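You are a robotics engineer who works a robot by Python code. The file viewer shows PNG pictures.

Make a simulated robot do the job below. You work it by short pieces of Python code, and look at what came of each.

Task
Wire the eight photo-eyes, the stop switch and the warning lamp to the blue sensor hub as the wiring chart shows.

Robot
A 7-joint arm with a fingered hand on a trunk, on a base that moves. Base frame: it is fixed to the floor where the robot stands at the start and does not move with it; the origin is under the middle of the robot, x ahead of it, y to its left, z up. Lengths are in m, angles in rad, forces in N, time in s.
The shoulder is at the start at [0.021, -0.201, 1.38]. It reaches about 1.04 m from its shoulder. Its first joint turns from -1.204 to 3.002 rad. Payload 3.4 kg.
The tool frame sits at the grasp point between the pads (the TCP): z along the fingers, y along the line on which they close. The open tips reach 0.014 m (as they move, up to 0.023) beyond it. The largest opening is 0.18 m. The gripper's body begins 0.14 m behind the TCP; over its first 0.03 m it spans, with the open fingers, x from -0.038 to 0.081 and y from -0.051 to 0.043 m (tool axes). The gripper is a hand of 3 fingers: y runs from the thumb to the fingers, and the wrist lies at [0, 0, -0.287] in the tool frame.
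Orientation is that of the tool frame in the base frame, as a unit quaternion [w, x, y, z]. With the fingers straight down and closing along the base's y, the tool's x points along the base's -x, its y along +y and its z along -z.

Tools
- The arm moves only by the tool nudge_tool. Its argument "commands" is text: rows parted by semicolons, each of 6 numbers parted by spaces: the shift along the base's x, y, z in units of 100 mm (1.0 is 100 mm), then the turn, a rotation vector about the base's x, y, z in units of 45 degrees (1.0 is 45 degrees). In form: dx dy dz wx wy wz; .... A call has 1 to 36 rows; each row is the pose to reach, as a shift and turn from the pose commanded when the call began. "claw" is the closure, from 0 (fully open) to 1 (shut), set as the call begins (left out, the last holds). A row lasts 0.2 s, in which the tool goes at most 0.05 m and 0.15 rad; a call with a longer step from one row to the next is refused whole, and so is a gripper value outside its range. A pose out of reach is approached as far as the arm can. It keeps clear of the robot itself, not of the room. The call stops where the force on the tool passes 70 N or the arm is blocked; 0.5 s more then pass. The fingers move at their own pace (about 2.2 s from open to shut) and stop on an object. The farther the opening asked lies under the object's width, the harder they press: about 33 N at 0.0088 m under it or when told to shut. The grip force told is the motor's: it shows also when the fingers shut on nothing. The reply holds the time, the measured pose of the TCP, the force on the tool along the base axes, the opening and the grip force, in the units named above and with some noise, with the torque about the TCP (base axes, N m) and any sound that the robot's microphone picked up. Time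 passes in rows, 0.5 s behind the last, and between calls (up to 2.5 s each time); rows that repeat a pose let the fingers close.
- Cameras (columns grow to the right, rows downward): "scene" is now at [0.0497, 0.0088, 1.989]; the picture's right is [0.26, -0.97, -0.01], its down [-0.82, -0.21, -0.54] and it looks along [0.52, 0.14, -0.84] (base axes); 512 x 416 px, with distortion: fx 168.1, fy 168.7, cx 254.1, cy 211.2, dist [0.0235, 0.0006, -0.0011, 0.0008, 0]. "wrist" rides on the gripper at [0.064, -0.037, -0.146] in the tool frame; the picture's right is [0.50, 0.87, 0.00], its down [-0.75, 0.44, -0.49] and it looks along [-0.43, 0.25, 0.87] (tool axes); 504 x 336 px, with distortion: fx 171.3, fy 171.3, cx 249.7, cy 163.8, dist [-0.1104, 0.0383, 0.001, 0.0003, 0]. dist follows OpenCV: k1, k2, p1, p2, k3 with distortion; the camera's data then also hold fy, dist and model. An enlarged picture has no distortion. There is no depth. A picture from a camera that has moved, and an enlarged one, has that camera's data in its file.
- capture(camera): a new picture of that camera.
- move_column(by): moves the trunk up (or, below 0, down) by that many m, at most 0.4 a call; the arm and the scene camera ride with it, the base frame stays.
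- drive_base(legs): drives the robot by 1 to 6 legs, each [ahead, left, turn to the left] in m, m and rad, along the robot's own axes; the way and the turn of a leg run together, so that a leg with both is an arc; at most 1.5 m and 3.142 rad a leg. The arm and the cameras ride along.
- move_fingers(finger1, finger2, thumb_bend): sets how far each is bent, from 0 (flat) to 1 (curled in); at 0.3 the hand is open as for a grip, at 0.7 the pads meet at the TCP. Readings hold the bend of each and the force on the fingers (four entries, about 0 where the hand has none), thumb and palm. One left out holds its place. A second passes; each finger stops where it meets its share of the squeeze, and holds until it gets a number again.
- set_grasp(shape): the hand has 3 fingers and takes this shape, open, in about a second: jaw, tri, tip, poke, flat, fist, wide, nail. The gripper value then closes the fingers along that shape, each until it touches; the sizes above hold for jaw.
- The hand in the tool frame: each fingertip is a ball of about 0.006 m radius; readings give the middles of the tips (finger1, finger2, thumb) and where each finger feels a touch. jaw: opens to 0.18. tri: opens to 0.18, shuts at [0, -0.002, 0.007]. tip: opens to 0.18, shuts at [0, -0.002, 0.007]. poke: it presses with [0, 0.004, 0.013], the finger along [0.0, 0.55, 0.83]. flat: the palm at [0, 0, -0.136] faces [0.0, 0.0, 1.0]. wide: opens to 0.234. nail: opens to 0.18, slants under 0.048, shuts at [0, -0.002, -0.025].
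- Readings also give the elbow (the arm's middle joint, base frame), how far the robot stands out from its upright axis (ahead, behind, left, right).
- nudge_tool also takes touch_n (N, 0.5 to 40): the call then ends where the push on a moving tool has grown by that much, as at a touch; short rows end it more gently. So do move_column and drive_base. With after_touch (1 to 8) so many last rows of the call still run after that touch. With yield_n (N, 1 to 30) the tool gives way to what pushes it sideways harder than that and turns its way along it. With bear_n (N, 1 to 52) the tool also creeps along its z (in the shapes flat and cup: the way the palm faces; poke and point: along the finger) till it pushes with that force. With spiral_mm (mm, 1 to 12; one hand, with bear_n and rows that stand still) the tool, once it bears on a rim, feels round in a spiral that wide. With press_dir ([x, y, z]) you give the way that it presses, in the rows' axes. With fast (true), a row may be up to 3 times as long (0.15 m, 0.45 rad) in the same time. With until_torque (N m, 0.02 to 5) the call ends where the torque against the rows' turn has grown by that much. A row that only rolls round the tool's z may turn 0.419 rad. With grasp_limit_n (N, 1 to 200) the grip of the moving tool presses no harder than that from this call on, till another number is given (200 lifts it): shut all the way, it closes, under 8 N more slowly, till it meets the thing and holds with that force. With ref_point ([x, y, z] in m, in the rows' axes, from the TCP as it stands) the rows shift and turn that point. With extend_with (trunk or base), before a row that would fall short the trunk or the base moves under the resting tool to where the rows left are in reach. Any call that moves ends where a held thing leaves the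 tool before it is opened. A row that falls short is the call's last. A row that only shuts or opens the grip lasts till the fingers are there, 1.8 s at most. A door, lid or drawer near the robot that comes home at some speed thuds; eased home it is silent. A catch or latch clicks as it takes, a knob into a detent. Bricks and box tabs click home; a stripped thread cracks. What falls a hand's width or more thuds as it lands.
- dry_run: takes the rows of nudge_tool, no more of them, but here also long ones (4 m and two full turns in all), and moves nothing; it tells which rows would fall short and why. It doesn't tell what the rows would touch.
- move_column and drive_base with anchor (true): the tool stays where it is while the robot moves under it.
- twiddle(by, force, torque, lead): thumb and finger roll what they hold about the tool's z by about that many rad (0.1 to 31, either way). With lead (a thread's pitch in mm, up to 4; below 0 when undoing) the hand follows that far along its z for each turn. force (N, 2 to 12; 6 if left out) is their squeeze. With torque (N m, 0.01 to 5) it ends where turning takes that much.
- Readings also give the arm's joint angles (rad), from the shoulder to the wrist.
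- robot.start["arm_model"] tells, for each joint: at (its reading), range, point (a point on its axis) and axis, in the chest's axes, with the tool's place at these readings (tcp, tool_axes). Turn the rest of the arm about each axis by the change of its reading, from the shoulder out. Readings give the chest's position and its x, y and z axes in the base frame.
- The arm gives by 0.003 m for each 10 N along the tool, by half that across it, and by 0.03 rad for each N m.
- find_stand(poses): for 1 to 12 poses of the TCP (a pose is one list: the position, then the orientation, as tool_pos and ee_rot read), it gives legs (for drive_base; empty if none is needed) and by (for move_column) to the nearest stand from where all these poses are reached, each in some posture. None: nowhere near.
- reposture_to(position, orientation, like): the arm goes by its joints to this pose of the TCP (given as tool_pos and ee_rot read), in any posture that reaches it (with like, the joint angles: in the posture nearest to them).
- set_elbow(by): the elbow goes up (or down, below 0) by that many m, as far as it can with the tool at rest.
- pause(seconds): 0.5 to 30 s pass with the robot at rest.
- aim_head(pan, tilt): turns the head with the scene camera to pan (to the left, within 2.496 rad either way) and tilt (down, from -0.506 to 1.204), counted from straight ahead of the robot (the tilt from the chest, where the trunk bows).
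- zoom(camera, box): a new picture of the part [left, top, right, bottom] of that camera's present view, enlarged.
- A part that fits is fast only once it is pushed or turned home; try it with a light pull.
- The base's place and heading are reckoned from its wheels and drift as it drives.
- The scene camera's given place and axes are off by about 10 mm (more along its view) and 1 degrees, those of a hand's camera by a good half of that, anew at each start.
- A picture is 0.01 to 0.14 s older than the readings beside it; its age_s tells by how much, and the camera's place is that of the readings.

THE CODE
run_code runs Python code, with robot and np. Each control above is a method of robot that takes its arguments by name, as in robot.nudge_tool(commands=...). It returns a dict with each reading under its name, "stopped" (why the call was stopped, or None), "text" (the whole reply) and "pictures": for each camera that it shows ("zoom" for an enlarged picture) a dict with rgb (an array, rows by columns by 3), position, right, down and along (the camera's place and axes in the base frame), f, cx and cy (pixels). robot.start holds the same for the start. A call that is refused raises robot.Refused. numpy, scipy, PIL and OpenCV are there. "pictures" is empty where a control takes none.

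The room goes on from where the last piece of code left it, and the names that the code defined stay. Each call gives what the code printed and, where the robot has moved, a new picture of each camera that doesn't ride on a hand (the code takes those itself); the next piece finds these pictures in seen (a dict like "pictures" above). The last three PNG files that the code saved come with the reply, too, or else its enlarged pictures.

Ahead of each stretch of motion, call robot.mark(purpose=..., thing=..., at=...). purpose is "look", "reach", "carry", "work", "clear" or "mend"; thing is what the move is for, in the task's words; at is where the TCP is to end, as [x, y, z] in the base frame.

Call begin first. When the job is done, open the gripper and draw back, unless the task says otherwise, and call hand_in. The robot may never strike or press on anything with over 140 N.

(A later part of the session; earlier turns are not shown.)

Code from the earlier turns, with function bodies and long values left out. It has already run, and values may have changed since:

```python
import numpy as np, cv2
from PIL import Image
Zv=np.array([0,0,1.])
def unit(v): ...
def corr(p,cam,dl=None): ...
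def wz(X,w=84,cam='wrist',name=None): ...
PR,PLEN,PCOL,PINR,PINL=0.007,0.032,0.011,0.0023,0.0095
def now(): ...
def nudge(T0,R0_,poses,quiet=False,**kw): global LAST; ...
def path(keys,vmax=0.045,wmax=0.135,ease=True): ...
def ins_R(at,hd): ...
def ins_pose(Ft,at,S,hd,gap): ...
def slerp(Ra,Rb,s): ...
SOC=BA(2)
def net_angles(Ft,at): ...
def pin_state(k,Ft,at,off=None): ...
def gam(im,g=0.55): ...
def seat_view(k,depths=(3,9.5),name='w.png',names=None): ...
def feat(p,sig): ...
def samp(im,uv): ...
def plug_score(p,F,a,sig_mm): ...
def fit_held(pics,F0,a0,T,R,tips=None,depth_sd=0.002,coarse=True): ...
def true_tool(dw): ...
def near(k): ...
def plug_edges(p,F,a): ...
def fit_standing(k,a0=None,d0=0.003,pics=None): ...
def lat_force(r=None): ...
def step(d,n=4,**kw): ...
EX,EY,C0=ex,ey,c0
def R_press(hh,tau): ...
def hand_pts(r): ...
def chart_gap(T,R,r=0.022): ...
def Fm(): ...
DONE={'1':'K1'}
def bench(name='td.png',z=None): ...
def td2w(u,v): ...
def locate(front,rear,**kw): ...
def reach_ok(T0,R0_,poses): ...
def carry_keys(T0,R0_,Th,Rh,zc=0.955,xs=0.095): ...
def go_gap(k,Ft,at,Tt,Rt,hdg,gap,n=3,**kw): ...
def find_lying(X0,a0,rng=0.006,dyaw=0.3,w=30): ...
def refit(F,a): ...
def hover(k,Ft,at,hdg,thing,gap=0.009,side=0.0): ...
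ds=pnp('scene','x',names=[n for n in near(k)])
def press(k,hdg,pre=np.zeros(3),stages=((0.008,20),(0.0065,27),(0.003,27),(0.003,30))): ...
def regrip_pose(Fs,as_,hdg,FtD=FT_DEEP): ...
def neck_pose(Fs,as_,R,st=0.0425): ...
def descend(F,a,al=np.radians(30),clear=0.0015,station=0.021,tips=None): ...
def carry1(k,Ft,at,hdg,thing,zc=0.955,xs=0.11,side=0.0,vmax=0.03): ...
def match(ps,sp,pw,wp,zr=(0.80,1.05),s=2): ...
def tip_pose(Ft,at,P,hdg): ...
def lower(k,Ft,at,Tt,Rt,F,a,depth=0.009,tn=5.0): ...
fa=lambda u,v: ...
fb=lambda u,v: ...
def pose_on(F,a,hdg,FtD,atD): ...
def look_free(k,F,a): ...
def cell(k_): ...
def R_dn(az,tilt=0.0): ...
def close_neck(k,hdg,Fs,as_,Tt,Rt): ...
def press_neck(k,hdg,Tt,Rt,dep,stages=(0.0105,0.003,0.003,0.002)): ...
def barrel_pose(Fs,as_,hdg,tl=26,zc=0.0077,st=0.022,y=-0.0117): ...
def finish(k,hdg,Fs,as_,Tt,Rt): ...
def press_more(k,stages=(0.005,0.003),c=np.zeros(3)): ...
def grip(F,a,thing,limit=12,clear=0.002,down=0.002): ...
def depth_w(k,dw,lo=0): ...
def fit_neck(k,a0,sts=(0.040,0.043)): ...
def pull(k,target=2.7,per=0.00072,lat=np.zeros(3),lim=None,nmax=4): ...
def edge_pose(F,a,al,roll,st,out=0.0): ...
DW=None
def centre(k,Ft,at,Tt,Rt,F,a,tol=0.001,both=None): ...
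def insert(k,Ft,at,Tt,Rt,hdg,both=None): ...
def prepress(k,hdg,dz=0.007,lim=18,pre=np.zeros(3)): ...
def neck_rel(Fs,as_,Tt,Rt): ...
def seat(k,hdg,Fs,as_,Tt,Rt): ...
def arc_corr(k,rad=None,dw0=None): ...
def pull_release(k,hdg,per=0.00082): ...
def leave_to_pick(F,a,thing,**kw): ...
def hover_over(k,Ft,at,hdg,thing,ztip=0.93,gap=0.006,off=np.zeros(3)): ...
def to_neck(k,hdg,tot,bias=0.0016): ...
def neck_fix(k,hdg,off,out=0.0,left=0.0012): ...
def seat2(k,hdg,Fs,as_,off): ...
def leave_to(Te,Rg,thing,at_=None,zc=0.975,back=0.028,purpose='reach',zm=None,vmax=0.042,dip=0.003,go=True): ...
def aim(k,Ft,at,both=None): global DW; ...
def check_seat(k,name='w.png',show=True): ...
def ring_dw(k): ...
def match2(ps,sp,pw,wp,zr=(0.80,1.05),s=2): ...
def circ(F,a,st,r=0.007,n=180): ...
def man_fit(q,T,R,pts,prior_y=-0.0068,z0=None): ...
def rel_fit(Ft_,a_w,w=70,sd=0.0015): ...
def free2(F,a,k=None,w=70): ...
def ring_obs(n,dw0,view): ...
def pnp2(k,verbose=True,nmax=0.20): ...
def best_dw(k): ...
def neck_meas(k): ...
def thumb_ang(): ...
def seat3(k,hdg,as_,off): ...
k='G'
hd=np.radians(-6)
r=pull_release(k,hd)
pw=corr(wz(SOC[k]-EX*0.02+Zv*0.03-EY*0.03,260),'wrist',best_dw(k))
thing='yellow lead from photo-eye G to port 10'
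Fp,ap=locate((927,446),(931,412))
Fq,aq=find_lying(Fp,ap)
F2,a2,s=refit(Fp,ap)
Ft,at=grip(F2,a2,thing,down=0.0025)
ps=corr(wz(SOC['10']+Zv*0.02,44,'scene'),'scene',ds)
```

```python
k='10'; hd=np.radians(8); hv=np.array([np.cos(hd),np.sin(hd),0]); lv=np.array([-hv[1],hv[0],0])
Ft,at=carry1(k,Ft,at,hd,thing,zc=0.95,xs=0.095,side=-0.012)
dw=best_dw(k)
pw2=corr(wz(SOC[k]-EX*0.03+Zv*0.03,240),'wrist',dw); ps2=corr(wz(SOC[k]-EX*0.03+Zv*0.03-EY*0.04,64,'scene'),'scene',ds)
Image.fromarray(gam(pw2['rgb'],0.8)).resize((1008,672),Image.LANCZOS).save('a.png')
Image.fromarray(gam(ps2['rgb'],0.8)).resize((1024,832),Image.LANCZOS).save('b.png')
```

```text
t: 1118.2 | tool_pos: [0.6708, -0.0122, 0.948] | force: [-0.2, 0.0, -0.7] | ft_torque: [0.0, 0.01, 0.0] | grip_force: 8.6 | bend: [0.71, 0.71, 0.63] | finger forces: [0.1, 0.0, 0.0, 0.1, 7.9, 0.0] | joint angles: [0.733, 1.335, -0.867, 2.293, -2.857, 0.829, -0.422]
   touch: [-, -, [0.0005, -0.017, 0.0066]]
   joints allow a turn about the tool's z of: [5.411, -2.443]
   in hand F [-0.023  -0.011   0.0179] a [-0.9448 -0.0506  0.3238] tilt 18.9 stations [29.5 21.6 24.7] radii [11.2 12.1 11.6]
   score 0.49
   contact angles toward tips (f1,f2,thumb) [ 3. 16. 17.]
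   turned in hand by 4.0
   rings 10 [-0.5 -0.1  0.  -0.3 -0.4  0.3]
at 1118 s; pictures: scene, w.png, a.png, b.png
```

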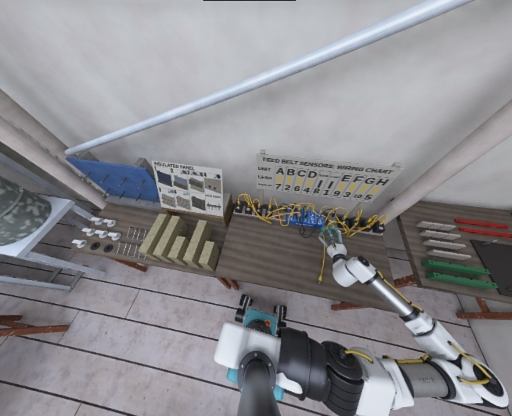

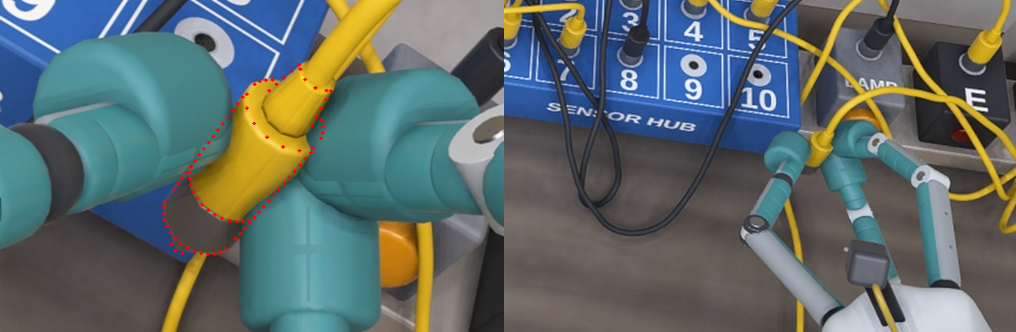

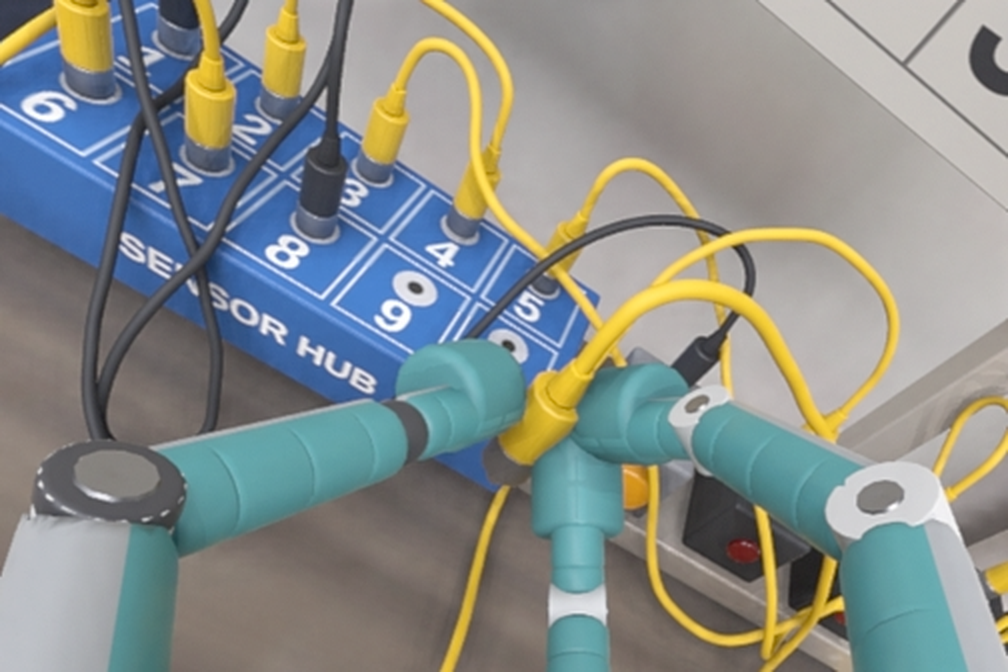

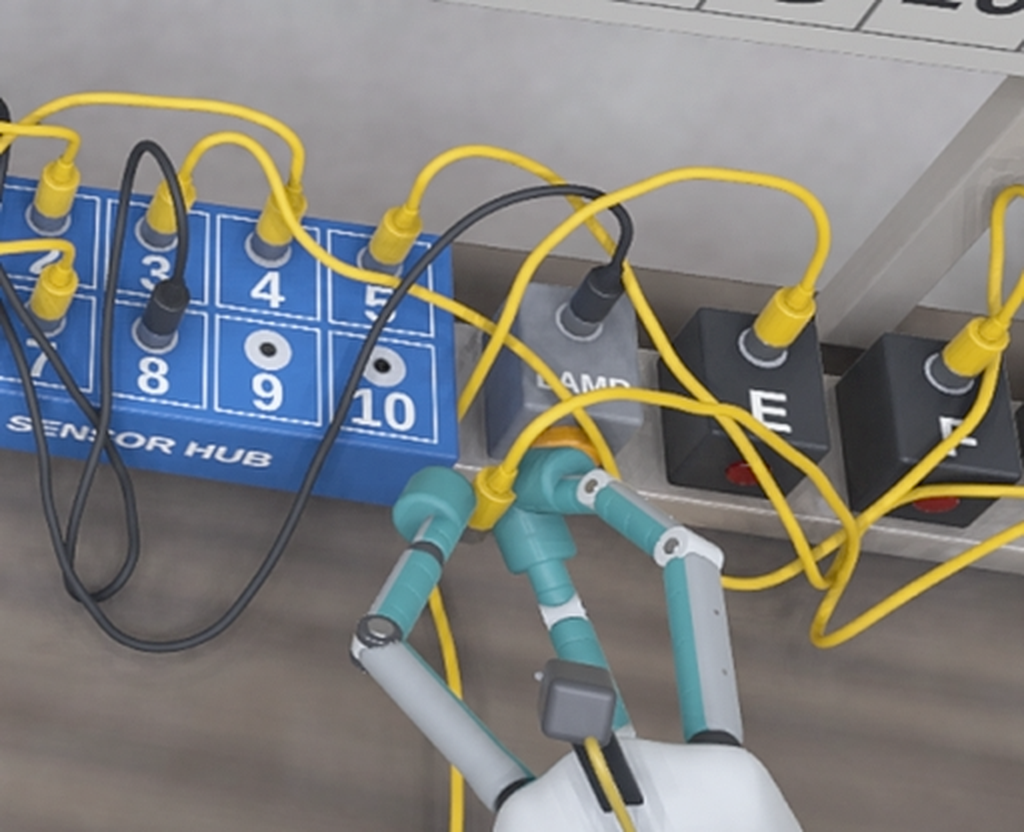

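```python
print('K1'); K1p=match2(ps2,[(560,190),(500,200),(460,228),(420,270),(385,315),(355,370),(335,420)],pw2,[(745,300),(750,268),(730,237),(690,222),(650,220),(600,232),(560,255),(520,290),(490,320),(470,340),(440,375),(410,410)])
print('R1'); R1p=match2(ps2,[(700,173),(640,187),(600,205),(560,232),(525,272),(510,310)],pw2,[(895,320),(870,270),(820,238),(770,233),(720,245),(680,265),(650,290),(620,340),(590,390)])
print(SOC['10'],SOC['9'])
for h_ in (-10,-5,0,4,8,15,20,25):
    Th,Rh=ins_pose(Ft,at,SOC['10'],np.radians(h_),0.008); T0,R0_=now()
    m=T0+(Th-T0)*np.array([0.75,0.75,0.35]); poses=path([(T0,R0_),(m,slerp(R0_,Rh,0.8)),(Th,Rh)],vmax=0.022,wmax=0.08)
    Rn=ins_R(unit([-0.875,0,0.484]),np.radians(h_))
    print(h_,reach_ok(T0,R0_,poses+[(Th-Zv*0.012,Rh),(Th+Zv*0.008,Rn),(Th-Zv*0.008,Rn)]))
```

```text
K1
(560, 190) [ 0.8214 -0.025   0.9345] res 0.1 z range 0.933 0.936
(500, 200) [ 0.8171 -0.0058  0.9265] res 0.1 z range 0.924 0.928
(460, 228) [0.8055 0.0063 0.9195] res 0.2 z range 0.917 0.922
(420, 270) [0.7899 0.017  0.909 ] res 0.1 z range 0.906 0.911
(385, 315) [0.7786 0.0239 0.8905] res 0.1 z range 0.887 0.893
(355, 370) [0.7627 0.0288 0.872 ] res 0.1 z range 0.869 0.875
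(335, 420) [0.7466 0.0315 0.8585] res 0.2 z range 0.855 0.862
R1
(700, 173) [ 0.8233 -0.0663  0.959 ] res 0.2 z range 0.957 0.96
(640, 187) [ 0.815  -0.0468  0.9545] res 0.1 z range 0.952 0.956
(600, 205) [ 0.8096 -0.0357  0.946 ] res 0.1 z range 0.944 0.948
(560, 232) [ 0.8025 -0.0257  0.934 ] res 0.1 z range 0.931 0.937
(525, 272) [ 0.7918 -0.0185  0.919 ] res 0.1 z range 0.915 0.923
(510, 310) [ 0.7843 -0.0186  0.903 ] res 0.1 z range 0.894 0.911
[0.7723 0.0175 0.8643] [0.7688 0.0613 0.8643]
DRY: would fall short: row 4, 5, 6, 7, 8, 9, 10 (row 4: joint 2, 5 at its end (1 is at the shoulder); short by 0.011 m and 0.035 rad; another posture of the arm reaches the last pose; with extend_with the robot looks for a place from which the rows are in reach)
fingertips at the last pose, as now bent (base frame): [[0.768, 0.006, 0.902], [0.764, 0.007, 0.895], [0.77, 0.029, 0.899]]
-10 False
DRY: would fall short: row 9, 10 (row 9: joint 2, 5 at its end (1 is at the shoulder); short by 0.021 m and 0.192 rad; another posture of the arm reaches the last pose; with extend_with the robot looks for a place from which the rows are in reach)
fingertips at the last pose, as now bent (base frame): [[0.768, 0.005, 0.902], [0.765, 0.007, 0.895], [0.769, 0.028, 0.899]]
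-5 False
DRY: would fall short: row 9, 10 (row 9: joint 5 at its end (1 is at the shoulder); short by 0.013 m and 0.122 rad; another posture of the arm reaches the last pose; with extend_with the robot looks for a place from which the rows are in reach)
fingertips at the last pose, as now bent (base frame): [[0.77, 0.005, 0.902], [0.766, 0.006, 0.895], [0.768, 0.028, 0.899]]
0 False
4 True
8 True
15 True
20 True
25 True
at 1118 s; pictures: scene
```

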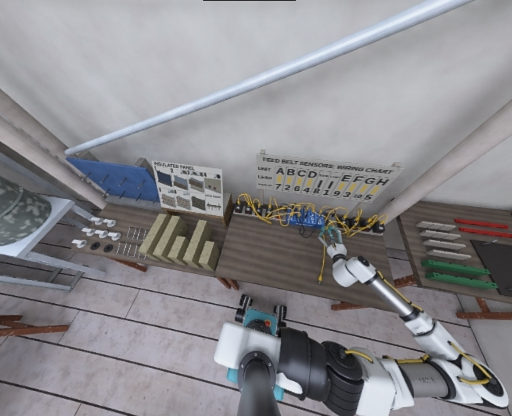

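```python
hd=np.radians(14); hv=np.array([np.cos(hd),np.sin(hd),0]); lv=np.array([-hv[1],hv[0],0])
T0,R0_=now(); Th,Rh=ins_pose(Ft,at,SOC[k],hd,0.007)
m1=T0+(Th-T0)*np.array([0.5,0.25,0.62]); m2=Th+np.array([-0.016,-0.009,0.003])
poses=path([(T0,R0_),(m1,slerp(R0_,Rh,0.7)),(m2,Rh),(Th,Rh)],vmax=0.02,wmax=0.08)
print([((p_[0]+p_[1]@(Ft+at*PINL))).round(3) for p_ in poses])
assert reach_ok(T0,R0_,poses)
robot.mark(purpose='carry',thing=thing,at=Th.tolist())
nudge(T0,R0_,poses)
Ft,at,Tt,Rt,F,a=aim(k,Ft,at); net_angles(Ft,at)
pw2=corr(wz(SOC[k]+Zv*0.02,140),'wrist',DW); ps2=corr(wz(SOC[k]+Zv*0.02,26,'scene'),'scene',ds)
Image.fromarray(gam(pw2['rgb'],0.8)).resize((1008,672),Image.LANCZOS).save('a.png')
Image.fromarray(gam(ps2['rgb'],0.8)).resize((1024,832),Image.LANCZOS).save('b.png')
```

```text
[array([ 0.685, -0.001,  0.905]), array([0.702, 0.001, 0.896]), array([0.72 , 0.003, 0.888]), array([0.737, 0.005, 0.881]), array([0.755, 0.008, 0.875]), array([0.767, 0.014, 0.872]), array([0.772, 0.017, 0.871])]
t: 1120.2 | tool_pos: [0.7644, 0.0066, 0.9108] | force: [-0.2, -0.6, -0.6] | ft_torque: [-0.01, 0.02, 0.01] | grip_force: 9.1 | bend: [0.71, 0.71, 0.63] | finger forces: [0.0, 0.0, 0.1, 0.1, 7.8, 0.0] | joint angles: [0.565, 1.066, -0.665, 1.932, -2.787, 0.553, -0.805]
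   touch: [-, -, [0.0004, -0.0168, 0.0073]]
   joints allow a turn about the tool's z of: [5.76, -2.269]
   rings 9 [ 0.3  0.5 -0.4  1.4 -1.5  1.5]
   wrist only: tip-hole [1.5 1.  7.7] axis [ 0.051  0.02  -0.998] score 0.47
   in hand F [-0.0223 -0.0111  0.0192] a [-0.9266 -0.0555  0.372 ] tilt 21.8 stations [29.5 21.7 24.7] radii [11.2 12.2 11.6]
   contact angles toward tips (f1,f2,thumb) [ 2. 17. 17.]
at 1120 s; pictures: scene, w.png, a.png, b.png
```

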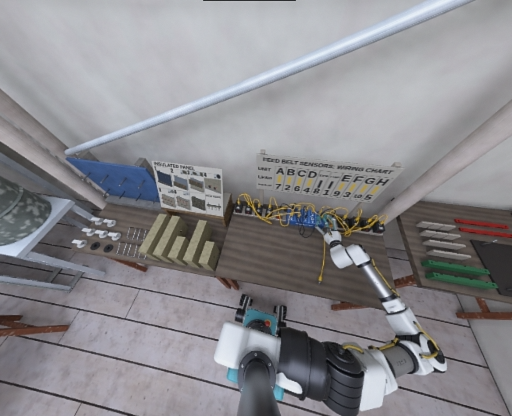

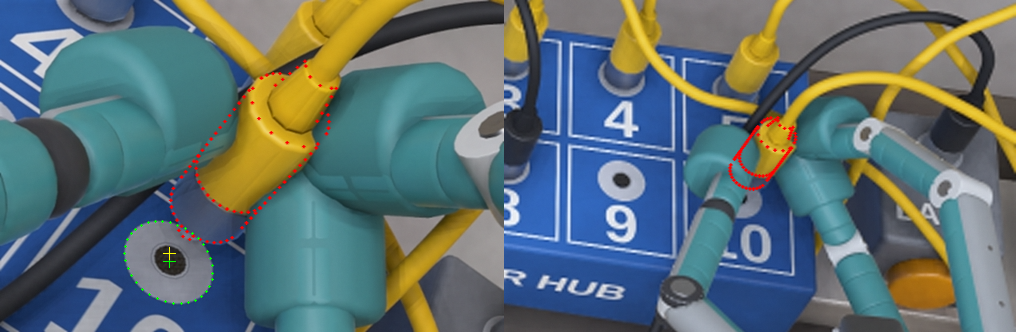

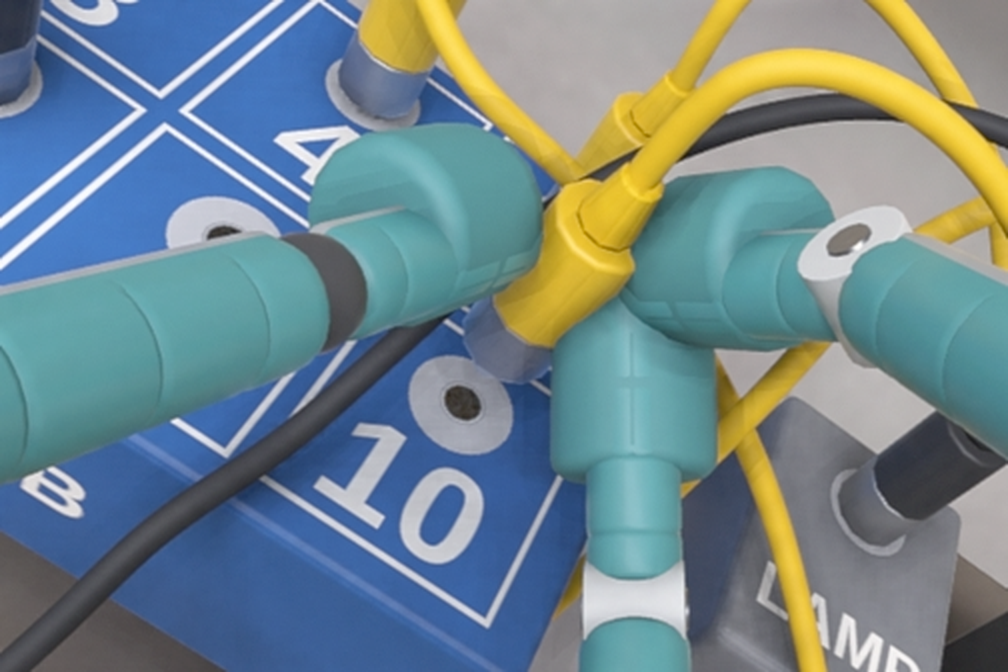

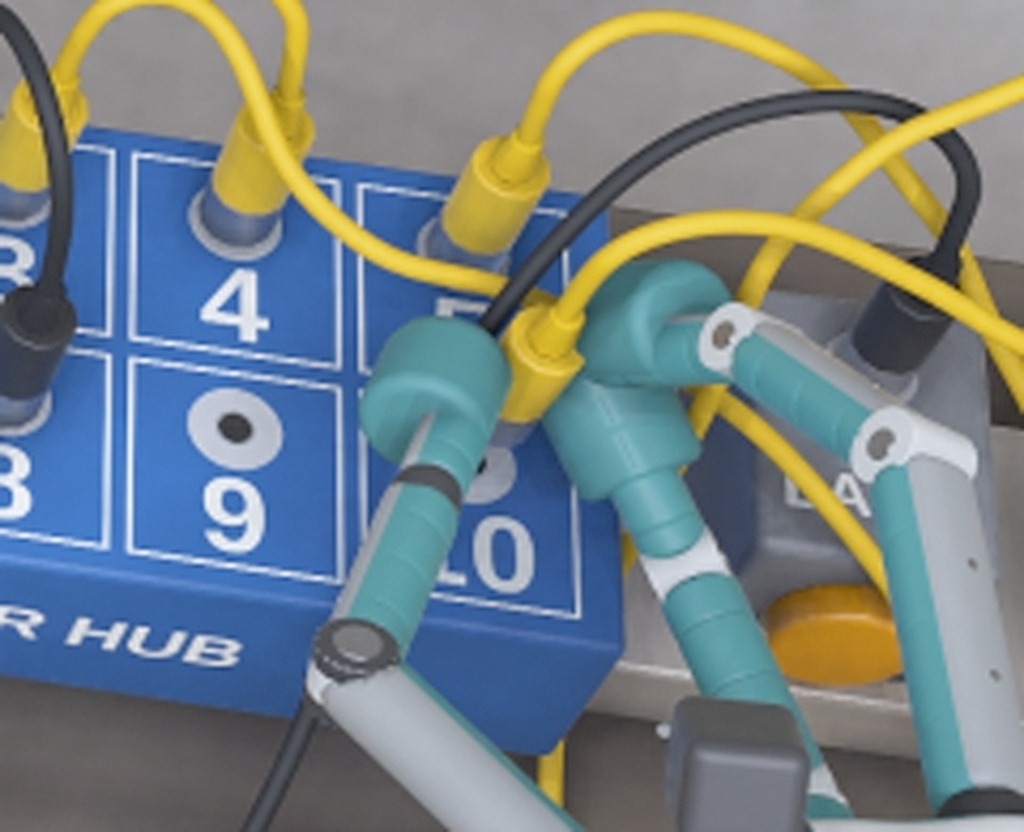

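```python
Fs,as_,dep,Tt,Rt=insert(k,Ft,at,Tt,Rt,hd)
pw2=corr(wz(SOC[k]+Zv*0.015,80),'wrist',DW)
Image.fromarray(gam(pw2['rgb'],0.8)).resize((1008,672),Image.LANCZOS).save('a.png')
```

```text
rings 8 [ 0.7  0.7  0.7  1.8 -2.4 -0.5]
   wrist only: tip-hole [ 0.3 -0.5  0.8] axis [-0.01  -0.008 -1.   ] score 0.48
   in hand F [-0.0227 -0.011   0.0191] a [-0.9314 -0.048   0.3609] tilt 21.2 stations [29.6 21.8 25. ] radii [11.3 12.2 11.7]
   contact angles toward tips (f1,f2,thumb) [ 3. 18. 18.]
stopped: stopped in row 4: the force on the tool changed by as much as was asked; the commanded pose now lies on the row's line, as far along as the tool got | t: 1122.7 | tool_pos: [0.764, 0.0058, 0.8986] | force: [0.1, 0.2, -0.5] | ft_torque: [0.0, -0.01, 0.01] | grip_force: 12.0 | bend: [0.71, 0.71, 0.63] | finger forces: [0.1, 0.0, 0.0, 0.0, 11.3, 0.0] | joint angles: [0.618, 1.072, -0.717, 1.904, -2.704, 0.574, -0.862]
   touch: [-, -, [-0.0002, -0.0172, 0.0073]]
   joints allow a turn about the tool's z of: [5.76, -2.443]
   stopped in row 4: the force on the tool changed by as much as was asked; the commanded pose now lies on the row's line, as far along as the tool got
   rings 8 [-1.  -0.4  0.7  1.7 -1.4 -1. ]
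   standing in 10 depth mm 3.5 axis [ 0.017  0.001 -1.   ] lean 1.0 score [0.46, 0.39]
   in hand F [-0.0217 -0.0107  0.0192] a [-0.9195 -0.0488  0.39  ] tilt 23.0 stations [28.1 21.8 24. ] radii [10.9 10.8 11.5]
   contact angles toward tips (f1,f2,thumb) [ 1. 17. 16.]
at 1123 s; pictures: scene, w.png, a.png
```

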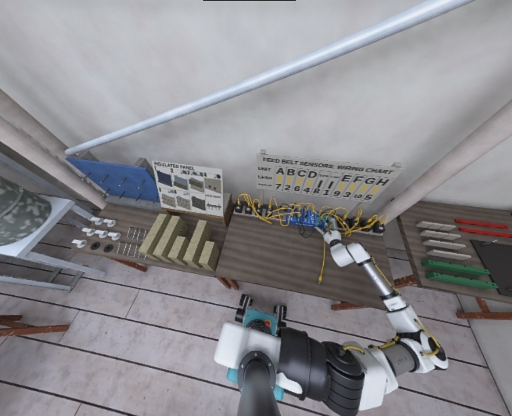

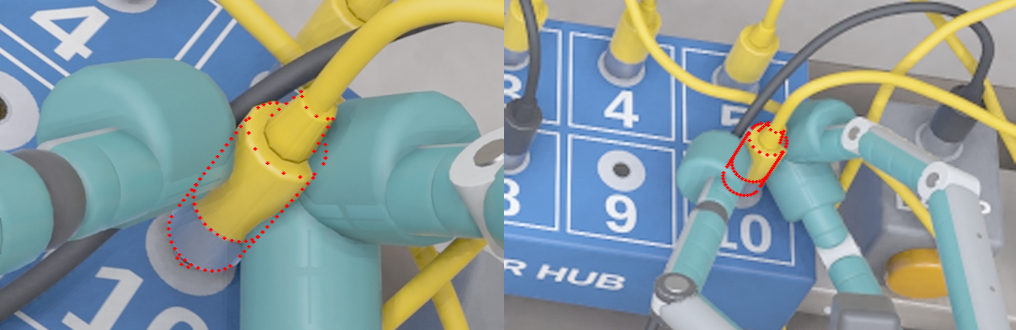

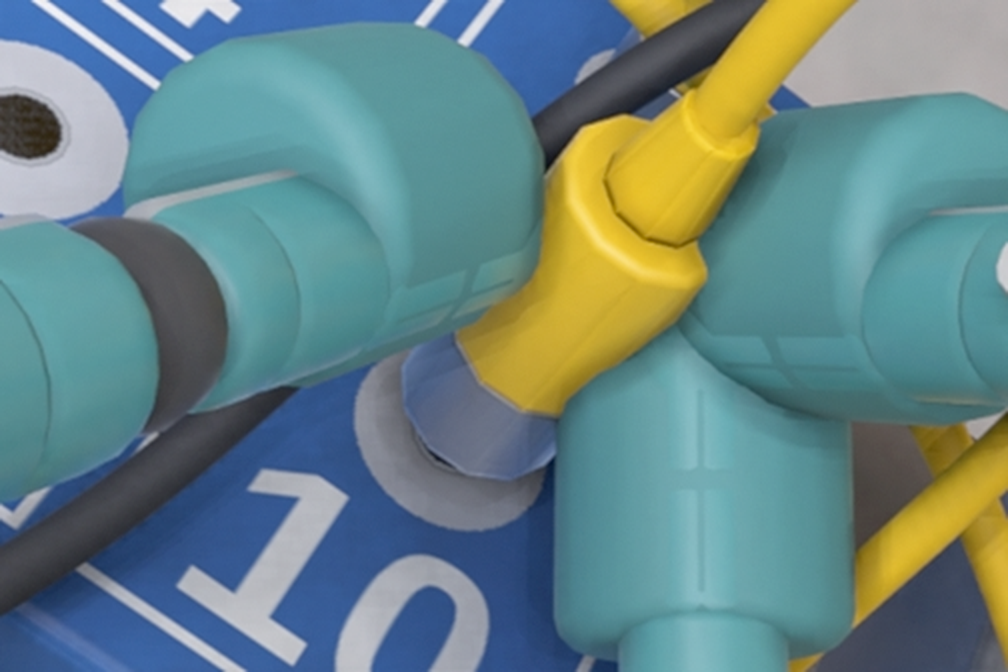

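```python
tot=prepress(k,hd,dz=0.0065,lim=14,pre=np.clip(as_*[1,1,0]*0.02,-0.001,0.001))
Fs,as_,dep,Tt,Rt,off=to_neck(k,hd,tot,bias=0.0005)
```

```text
t: 1123.5 | tool_pos: [0.7639, 0.007, 0.8956] | force: [-1.7, 0.8, 7.4] | ft_torque: [0.13, 0.01, 0.02] | grip_force: 14.2 | bend: [0.7, 0.71, 0.63] | finger forces: [0.0, 0.0, 0.0, 0.0, 13.3, 0.0] | joint angles: [0.607, 1.065, -0.714, 1.899, -2.716, 0.562, -0.859]
   touch: [-, -, [-0.0002, -0.0166, 0.0072]]
   joints allow a turn about the tool's z of: [5.76, -2.443]
t: 1125.4 | tool_pos: [0.7658, 0.0058, 0.8973] | force: [0.1, -0.2, -0.2] | mean force: [-0.23, 0.05, -0.19] | ft_torque: [-0.01, 0.03, -0.02] | grip_force: 0.0 | bend: [0.7, 0.7, 0.61] | finger forces: [0.0, 0.0, 0.0, 0.1, 0.1, 0.0] | joint angles: [0.616, 1.07, -0.717, 1.901, -2.704, 0.572, -0.866]
   tips [[0.0066, 0.0029, 0.0081], [-0.0063, 0.0034, 0.0085], [0.0004, -0.0269, 0.0067]] gap 0.0159
   rings 8 [ 0.6  0.2  0.6  0.8 -2.  -0.3]
   standing in 10 depth mm 4.3 axis [ 0.014 -0.011 -1.   ] lean 1.0 score [0.64, 0.51]
   in hand F [-0.0218 -0.0115  0.0183] a [-0.9224 -0.0394  0.3843] tilt 22.6 stations [30.7 18.6 24.3] radii [13.3 14.5 16.5]
   contact angles toward tips (f1,f2,thumb) [-2. 12. 14.]
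   rings 8 [-0.6 -0.7 -0.7  0.7 -2.9  1.1]
   standing in 10 depth mm 4.3 axis [ 0.034 -0.007 -0.999] lean 2.0 score [0.57, 0.55]
   in hand F [-0.0378 -0.0058  0.0289] a [-0.8582  0.0105  0.5133] tilt 30.9 stations [48.7 37.8 44.4] radii [11.3 10.8 20.6]
   contact angles toward tips (f1,f2,thumb) [-24.   5.  -1.]
   free fit [-0.0375 -0.0061  0.0282] [-0.8605  0.0067  0.5095] 0.6 neck offset tool [ 0.  -0.5 -1. ] world [-0.9  0.3  0.5]
   neck outward -0.7 left 0.5 up 0.3
at 1127 s; pictures: scene, w.png
```

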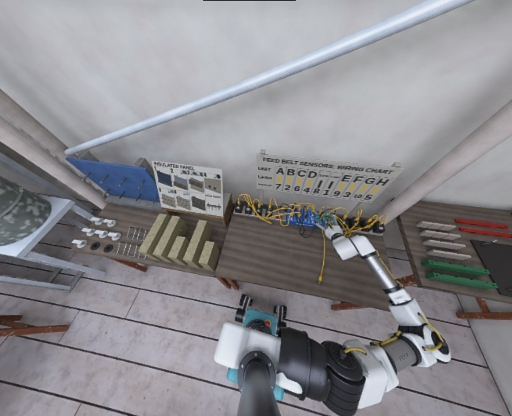

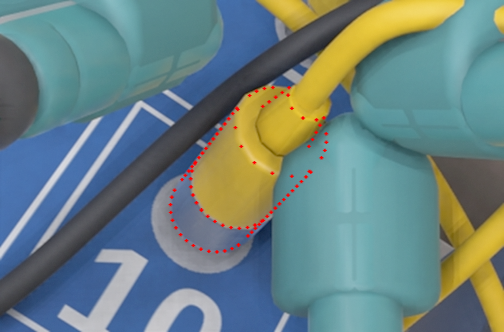

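```python
snap=seat3(k,hd,as_,off)
```

```text
closed [[0.0041, 0.0, 0.0077], [-0.0028, 0.0012, 0.0081], [0.0, -0.0134, 0.0067]] gap 14.6 3.7 [-0.4, 0.3, 0.2] thumb angle 25
   rings 10 [-0.8 -0.7 -0.9  0.8 -2.3  1.1]
   upright by lean [ 1.6 -0.4 -0. ] by pose [ 2.  -0.5  0. ]
t: 1129.7 | tool_pos: [0.7665, 0.0106, 0.9152] | force: [0.4, 0.1, 8.2] | ft_torque: [0.07, -0.02, -0.01] | grip_force: 9.6 | bend: [0.71, 0.71, 0.66] | finger forces: [0.0, 0.0, 0.0, 0.1, 5.7, 0.1] | joint angles: [0.752, 1.065, -0.771, 1.878, -2.482, 0.71, -0.96]
   touch: [-, -, [-0.0004, -0.0102, 0.007]]
   joints allow a turn about the tool's z of: [5.585, -2.967]
   [[0.0041, 0.0, 0.0077], [-0.0018, 0.0016, 0.0071], [0.0001, -0.0135, 0.0061]] thumb angle 9
t: 1130.5 | tool_pos: [0.7676, 0.0093, 0.9094] | force: [0.3, -0.6, 10.7] | ft_torque: [0.05, -0.05, -0.03] | grip_force: 9.4 | bend: [0.71, 0.71, 0.66] | finger forces: [0.0, 0.1, 0.0, 0.0, 6.2, 0.0] | joint angles: [0.742, 1.063, -0.771, 1.873, -2.491, 0.698, -0.956]
   touch: [-, -, [-0.0002, -0.0098, 0.0068]]
   joints allow a turn about the tool's z of: [5.585, -2.967]
   heard: snap
   [[0.0053, 0.0001, 0.008], [-0.0018, 0.0016, 0.0071], [0.0001, -0.0135, 0.0061]] 7
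   rings 10 [ 0.   0.3  1.   2.3 -1.7  0.6]
   depth 9.8 0.45 [-0.0238 -0.0515 -0.9984]
   SNAP True
at 1130 s; pictures: scene, w.png, s.png
```

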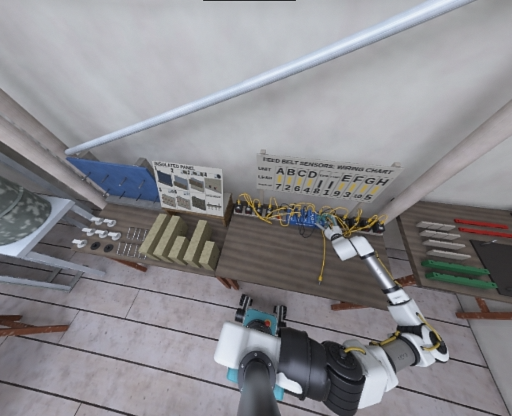

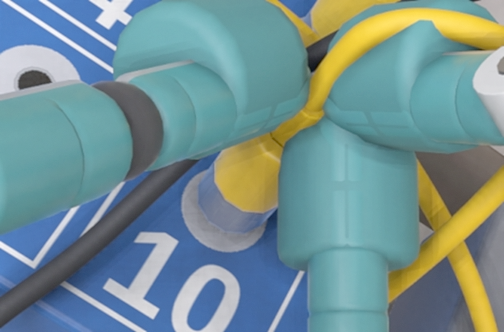

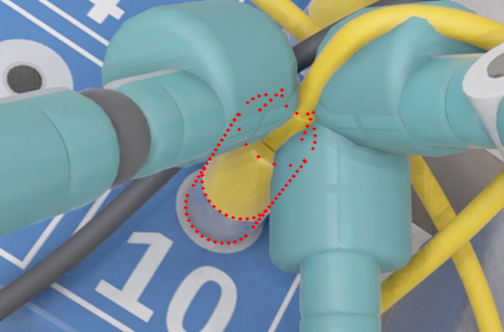

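```python
r=pull_release(k,hd)
print(r[1])
if r[1]>9: DONE[k]='R4'
bench()
pw=corr(wz(SOC[k]-EX*0.02+Zv*0.03-EY*0.03,300),'wrist',best_dw(k))
Image.fromarray(gam(pw['rgb'],0.8)).resize((1008,672),Image.LANCZOS).save('a.png')
```

```text
pull [-0.7 -1.4 -0.4] [-0.7, -1.4, -0.4] [0.7671, 0.0108, 0.9131] 3.3 None
   pull [-0.6  -0.83 -0.71] [-0.4, -0.8, -2.1] [0.7669, 0.0102, 0.9142] 0.7 None
t: 1135.1 | tool_pos: [0.7665, 0.0108, 0.915] | force: [0.4, -0.2, 0.2] | mean force: [-0.08, 0.03, -0.35] | ft_torque: [0.01, 0.0, -0.01] | grip_force: 0.2 | bend: [0.7, 0.7, 0.61] | finger forces: [0.0, 0.0, 0.1, 0.1, 0.0, 0.1] | joint angles: [0.756, 1.066, -0.77, 1.88, -2.47, 0.719, -0.965]
   tips [[0.0047, 0.0036, 0.0072], [-0.0051, 0.0046, 0.0072], [0.0006, -0.0263, 0.0075]] gap 0.0156
   rings 8 [-0.9  0.1  0.7 -0.  -2.4 -1.9]
   depth 9.7 0.59 [-0.0012 -0.0367 -0.9993]
9.696742652620905
   rings 8 [-0.8  0.1  0.7  0.2 -2.7 -2. ]
at 1135 s; pictures: scene, w.png, td.png, a.png
```

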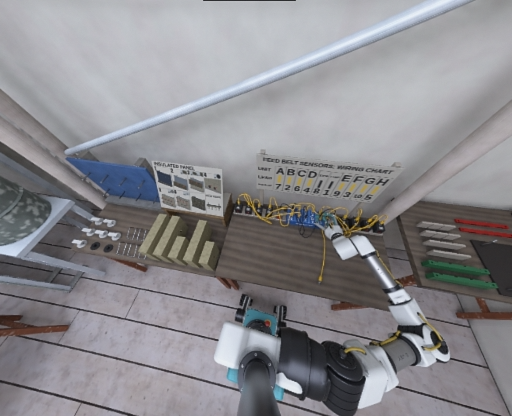

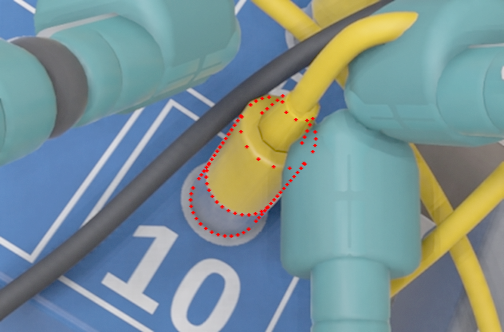

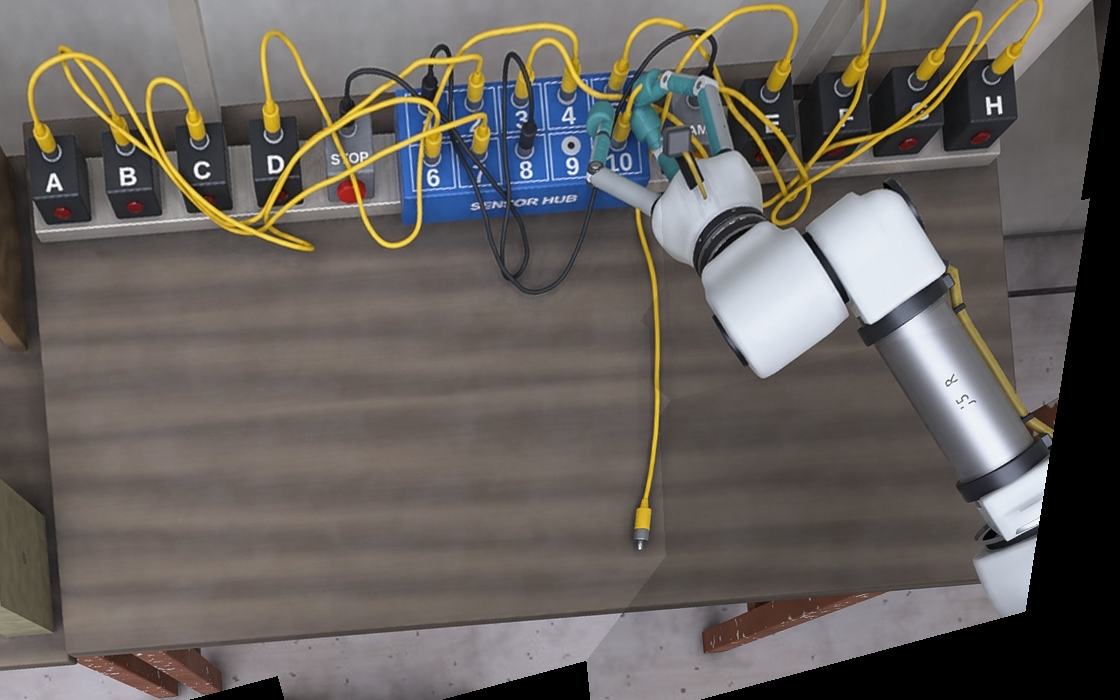

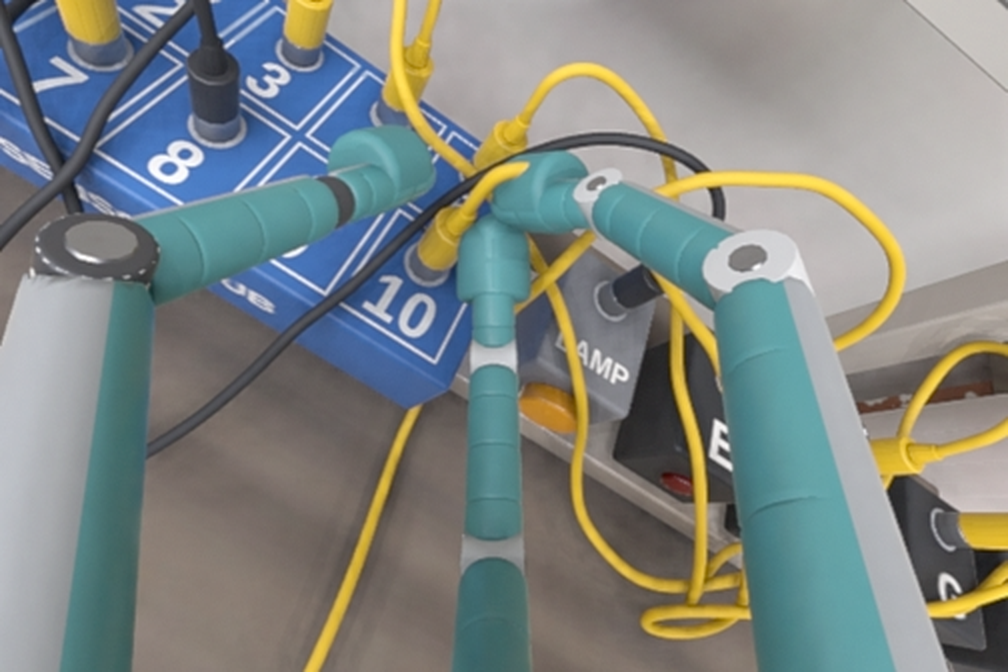

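```python
thing='yellow lead from photo-eye E to port 9'
Fp,ap=locate((641,541),(643,507))
leave_to_pick(Fp,ap,thing,zc=0.955,dip=0.004,back=0.034)
F2,a2,s=refit(Fp,ap)
ps2=corr(wz(SOC['10']-EX*0.03+Zv*0.02-EY*0.04,64,'scene'),'scene',ds)
Image.fromarray(gam(ps2['rgb'],0.8)).resize((1024,832),Image.LANCZOS).save('b.png')
```

```text
scene fit [ 0.409  -0.0204  0.8078] [-0.9951  0.0992  0.    ] 0.62
chart gap 112 rows 17
t: 1138.9 | tool_pos: [0.4333, -0.0333, 0.8424] | force: [-0.3, -0.5, 0.6] | ft_torque: [-0.04, -0.02, -0.05] | grip_force: 0.0 | bend: [0.7, 0.7, 0.61] | finger forces: [0.0, 0.0, 0.1, 0.1, 0.1, 0.0] | joint angles: [1.129, 1.04, -1.222, 1.775, -1.59, 1.888, -0.717]
   joints allow a turn about the tool's z of: [3.665, -2.269]
hover fit [ 0.4078 -0.021   0.8078] [-0.9956  0.0933  0.    ] 0.66 shift [-1.2 -0.6  0. ]
at 1139 s; pictures: scene, s.png, w.png, b.png
```

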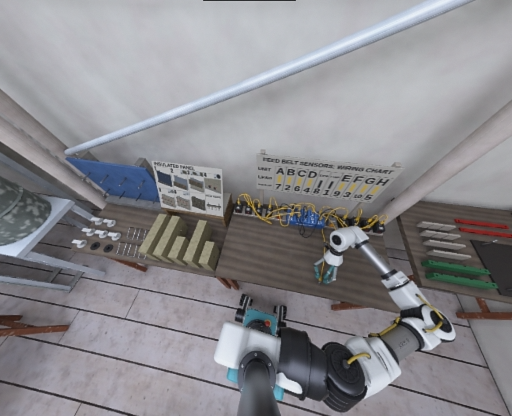

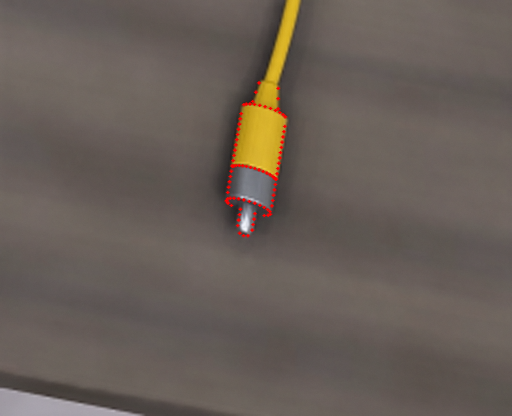

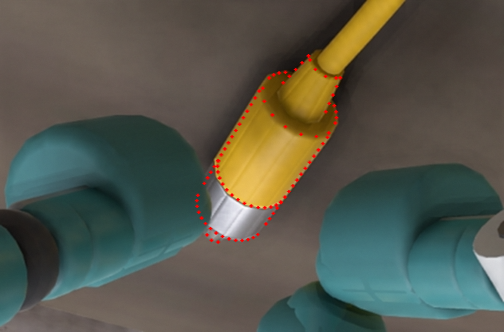

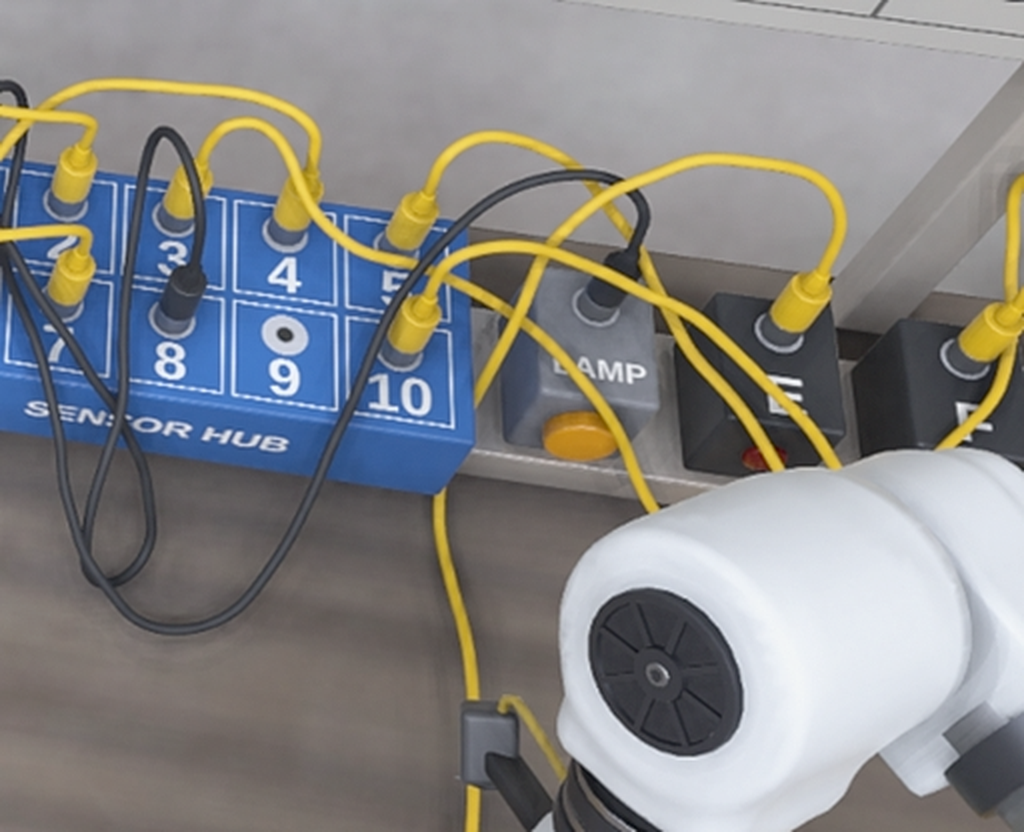

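```python
Ft,at=grip(F2,a2,thing,down=0.0025)
k='9'
for h_ in (10,15,20,25,30,35):
    Th,Rh=ins_pose(Ft,at,SOC[k],np.radians(h_),0.010); T0,R0_=now(); Rn=ins_R(unit([-0.875,0,0.484]),np.radians(h_))
    poses=[(T0+Zv*x_,R0_) for x_ in (0.005,0.013)]+path([(T0+Zv*0.013,R0_)]+carry_keys(T0,R0_,Th+EY*0.025,Rh,0.945,0.11),vmax=0.03,wmax=0.11)
    print(h_,reach_ok(T0,R0_,poses+[(Th,Rh),(Th-Zv*0.014,Rh),(Th+Zv*0.008,Rn),(Th-Zv*0.008,Rn)]),round(chart_gap(Th,Rh,0.008)*1000))
```

```text
wrist fit [ 0.4078 -0.021   0.8078] [-0.9956  0.0939  0.    ] 0.66 shift [-0. -0.  0.]
stopped: stopped in row 8: the force on the tool changed by as much as was asked; the commanded pose now lies on the row's line, as far along as the tool got | t: 1140.9 | tool_pos: [0.4331, -0.0331, 0.8165] | force: [1.8, -0.5, 1.9] | ft_torque: [0.08, -0.01, -0.04] | grip_force: 1.3 | bend: [0.7, 0.7, 0.61] | finger forces: [0.0, 0.1, 0.0, 0.0, 2.2, 0.1] | joint angles: [1.096, 1.031, -1.236, 1.754, -1.623, 1.848, -0.737]
   touch: [-, -, [0.0041, -0.0291, 0.015]]
   joints allow a turn about the tool's z of: [3.665, -2.094]
   stopped in row 8: the force on the tool changed by as much as was asked; the commanded pose now lies on the row's line, as far along as the tool got
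   off [0.3 0.8 1.5]
t: 1141.9 | tool_pos: [0.4336, -0.0329, 0.8165] | force: [-0.6, 1.0, 1.3] | mean force: [-0.12, 0.53, 2.85] | ft_torque: [0.09, 0.0, 0.02] | grip_force: 12.0 | bend: [0.71, 0.71, 0.63] | finger forces: [0.0, 0.1, 0.0, 0.0, 11.9, 0.0] | joint angles: [1.096, 1.028, -1.237, 1.749, -1.625, 1.847, -0.738]
   touch: [-, -, [-0.0001, -0.0166, 0.0069]]
   joints allow a turn about the tool's z of: [3.665, -2.094]
   in hand F [-0.0221 -0.0098  0.0172] a [-0.9202 -0.0059  0.3914] tilt 23.0 stations [27.8 20.1 24.2] radii [11.5 11.4 11.4]
   score 0.47
   contact angles toward tips (f1,f2,thumb) [-9.  7.  6.]
   tips [[0.0042, 0.0019, 0.0072], [-0.0039, 0.0025, 0.0066], [-0.0011, -0.0193, 0.0056]]
10 True 119
15 True 115
20 True 111
25 True 107
30 True 102
35 True 97
at 1142 s; pictures: scene, w.png
```

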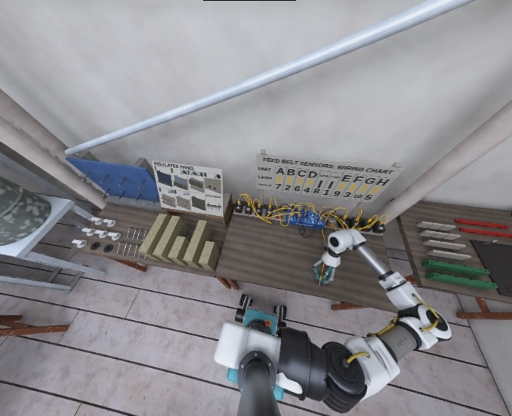

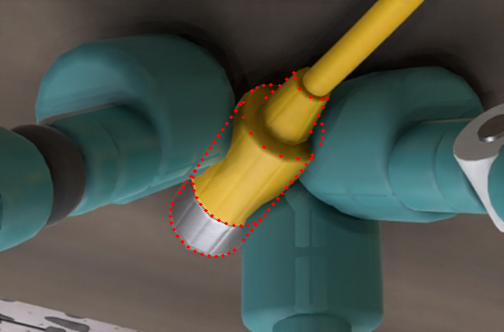

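```python
hd=np.radians(20); hv=np.array([np.cos(hd),np.sin(hd),0]); lv=np.array([-hv[1],hv[0],0])
Ft,at=carry1(k,Ft,at,hd,thing,zc=0.948,xs=0.11,side=0.022)
dw=best_dw(k)
pw2=corr(wz(SOC[k]-EX*0.04+Zv*0.03,260),'wrist',dw); ps2=corr(wz(SOC[k]-EX*0.04+Zv*0.03-EY*0.03,64,'scene'),'scene',ds)
Image.fromarray(gam(pw2['rgb'],0.8)).resize((1008,672),Image.LANCZOS).save('a.png')
Image.fromarray(gam(ps2['rgb'],0.8)).resize((1024,832),Image.LANCZOS).save('b.png')
```

```text
t: 1146.4 | tool_pos: [0.6538, 0.0615, 0.9486] | force: [0.3, -0.9, 0.5] | ft_torque: [-0.01, 0.01, -0.02] | grip_force: 8.3 | bend: [0.7, 0.71, 0.63] | finger forces: [0.0, 0.0, 0.0, 0.0, 7.9, 0.0] | joint angles: [0.939, 1.3, -1.094, 2.311, -2.8, 0.724, -0.469]
   touch: [-, -, [-0.0002, -0.0174, 0.0076]]
   joints allow a turn about the tool's z of: [5.411, -2.618]
   in hand F [-0.0219 -0.0099  0.0177] a [-0.9175 -0.0118  0.3975] tilt 23.4 stations [28.  20.3 24.2] radii [11.4 11.5 11.4]
   score 0.46
   contact angles toward tips (f1,f2,thumb) [-8.  9.  7.]
   turned in hand by 0.5
   rings 6 [-1.  -0.3  0.4 -0.4 -2.1  0.1]
at 1146 s; pictures: scene, w.png, a.png, b.png
```

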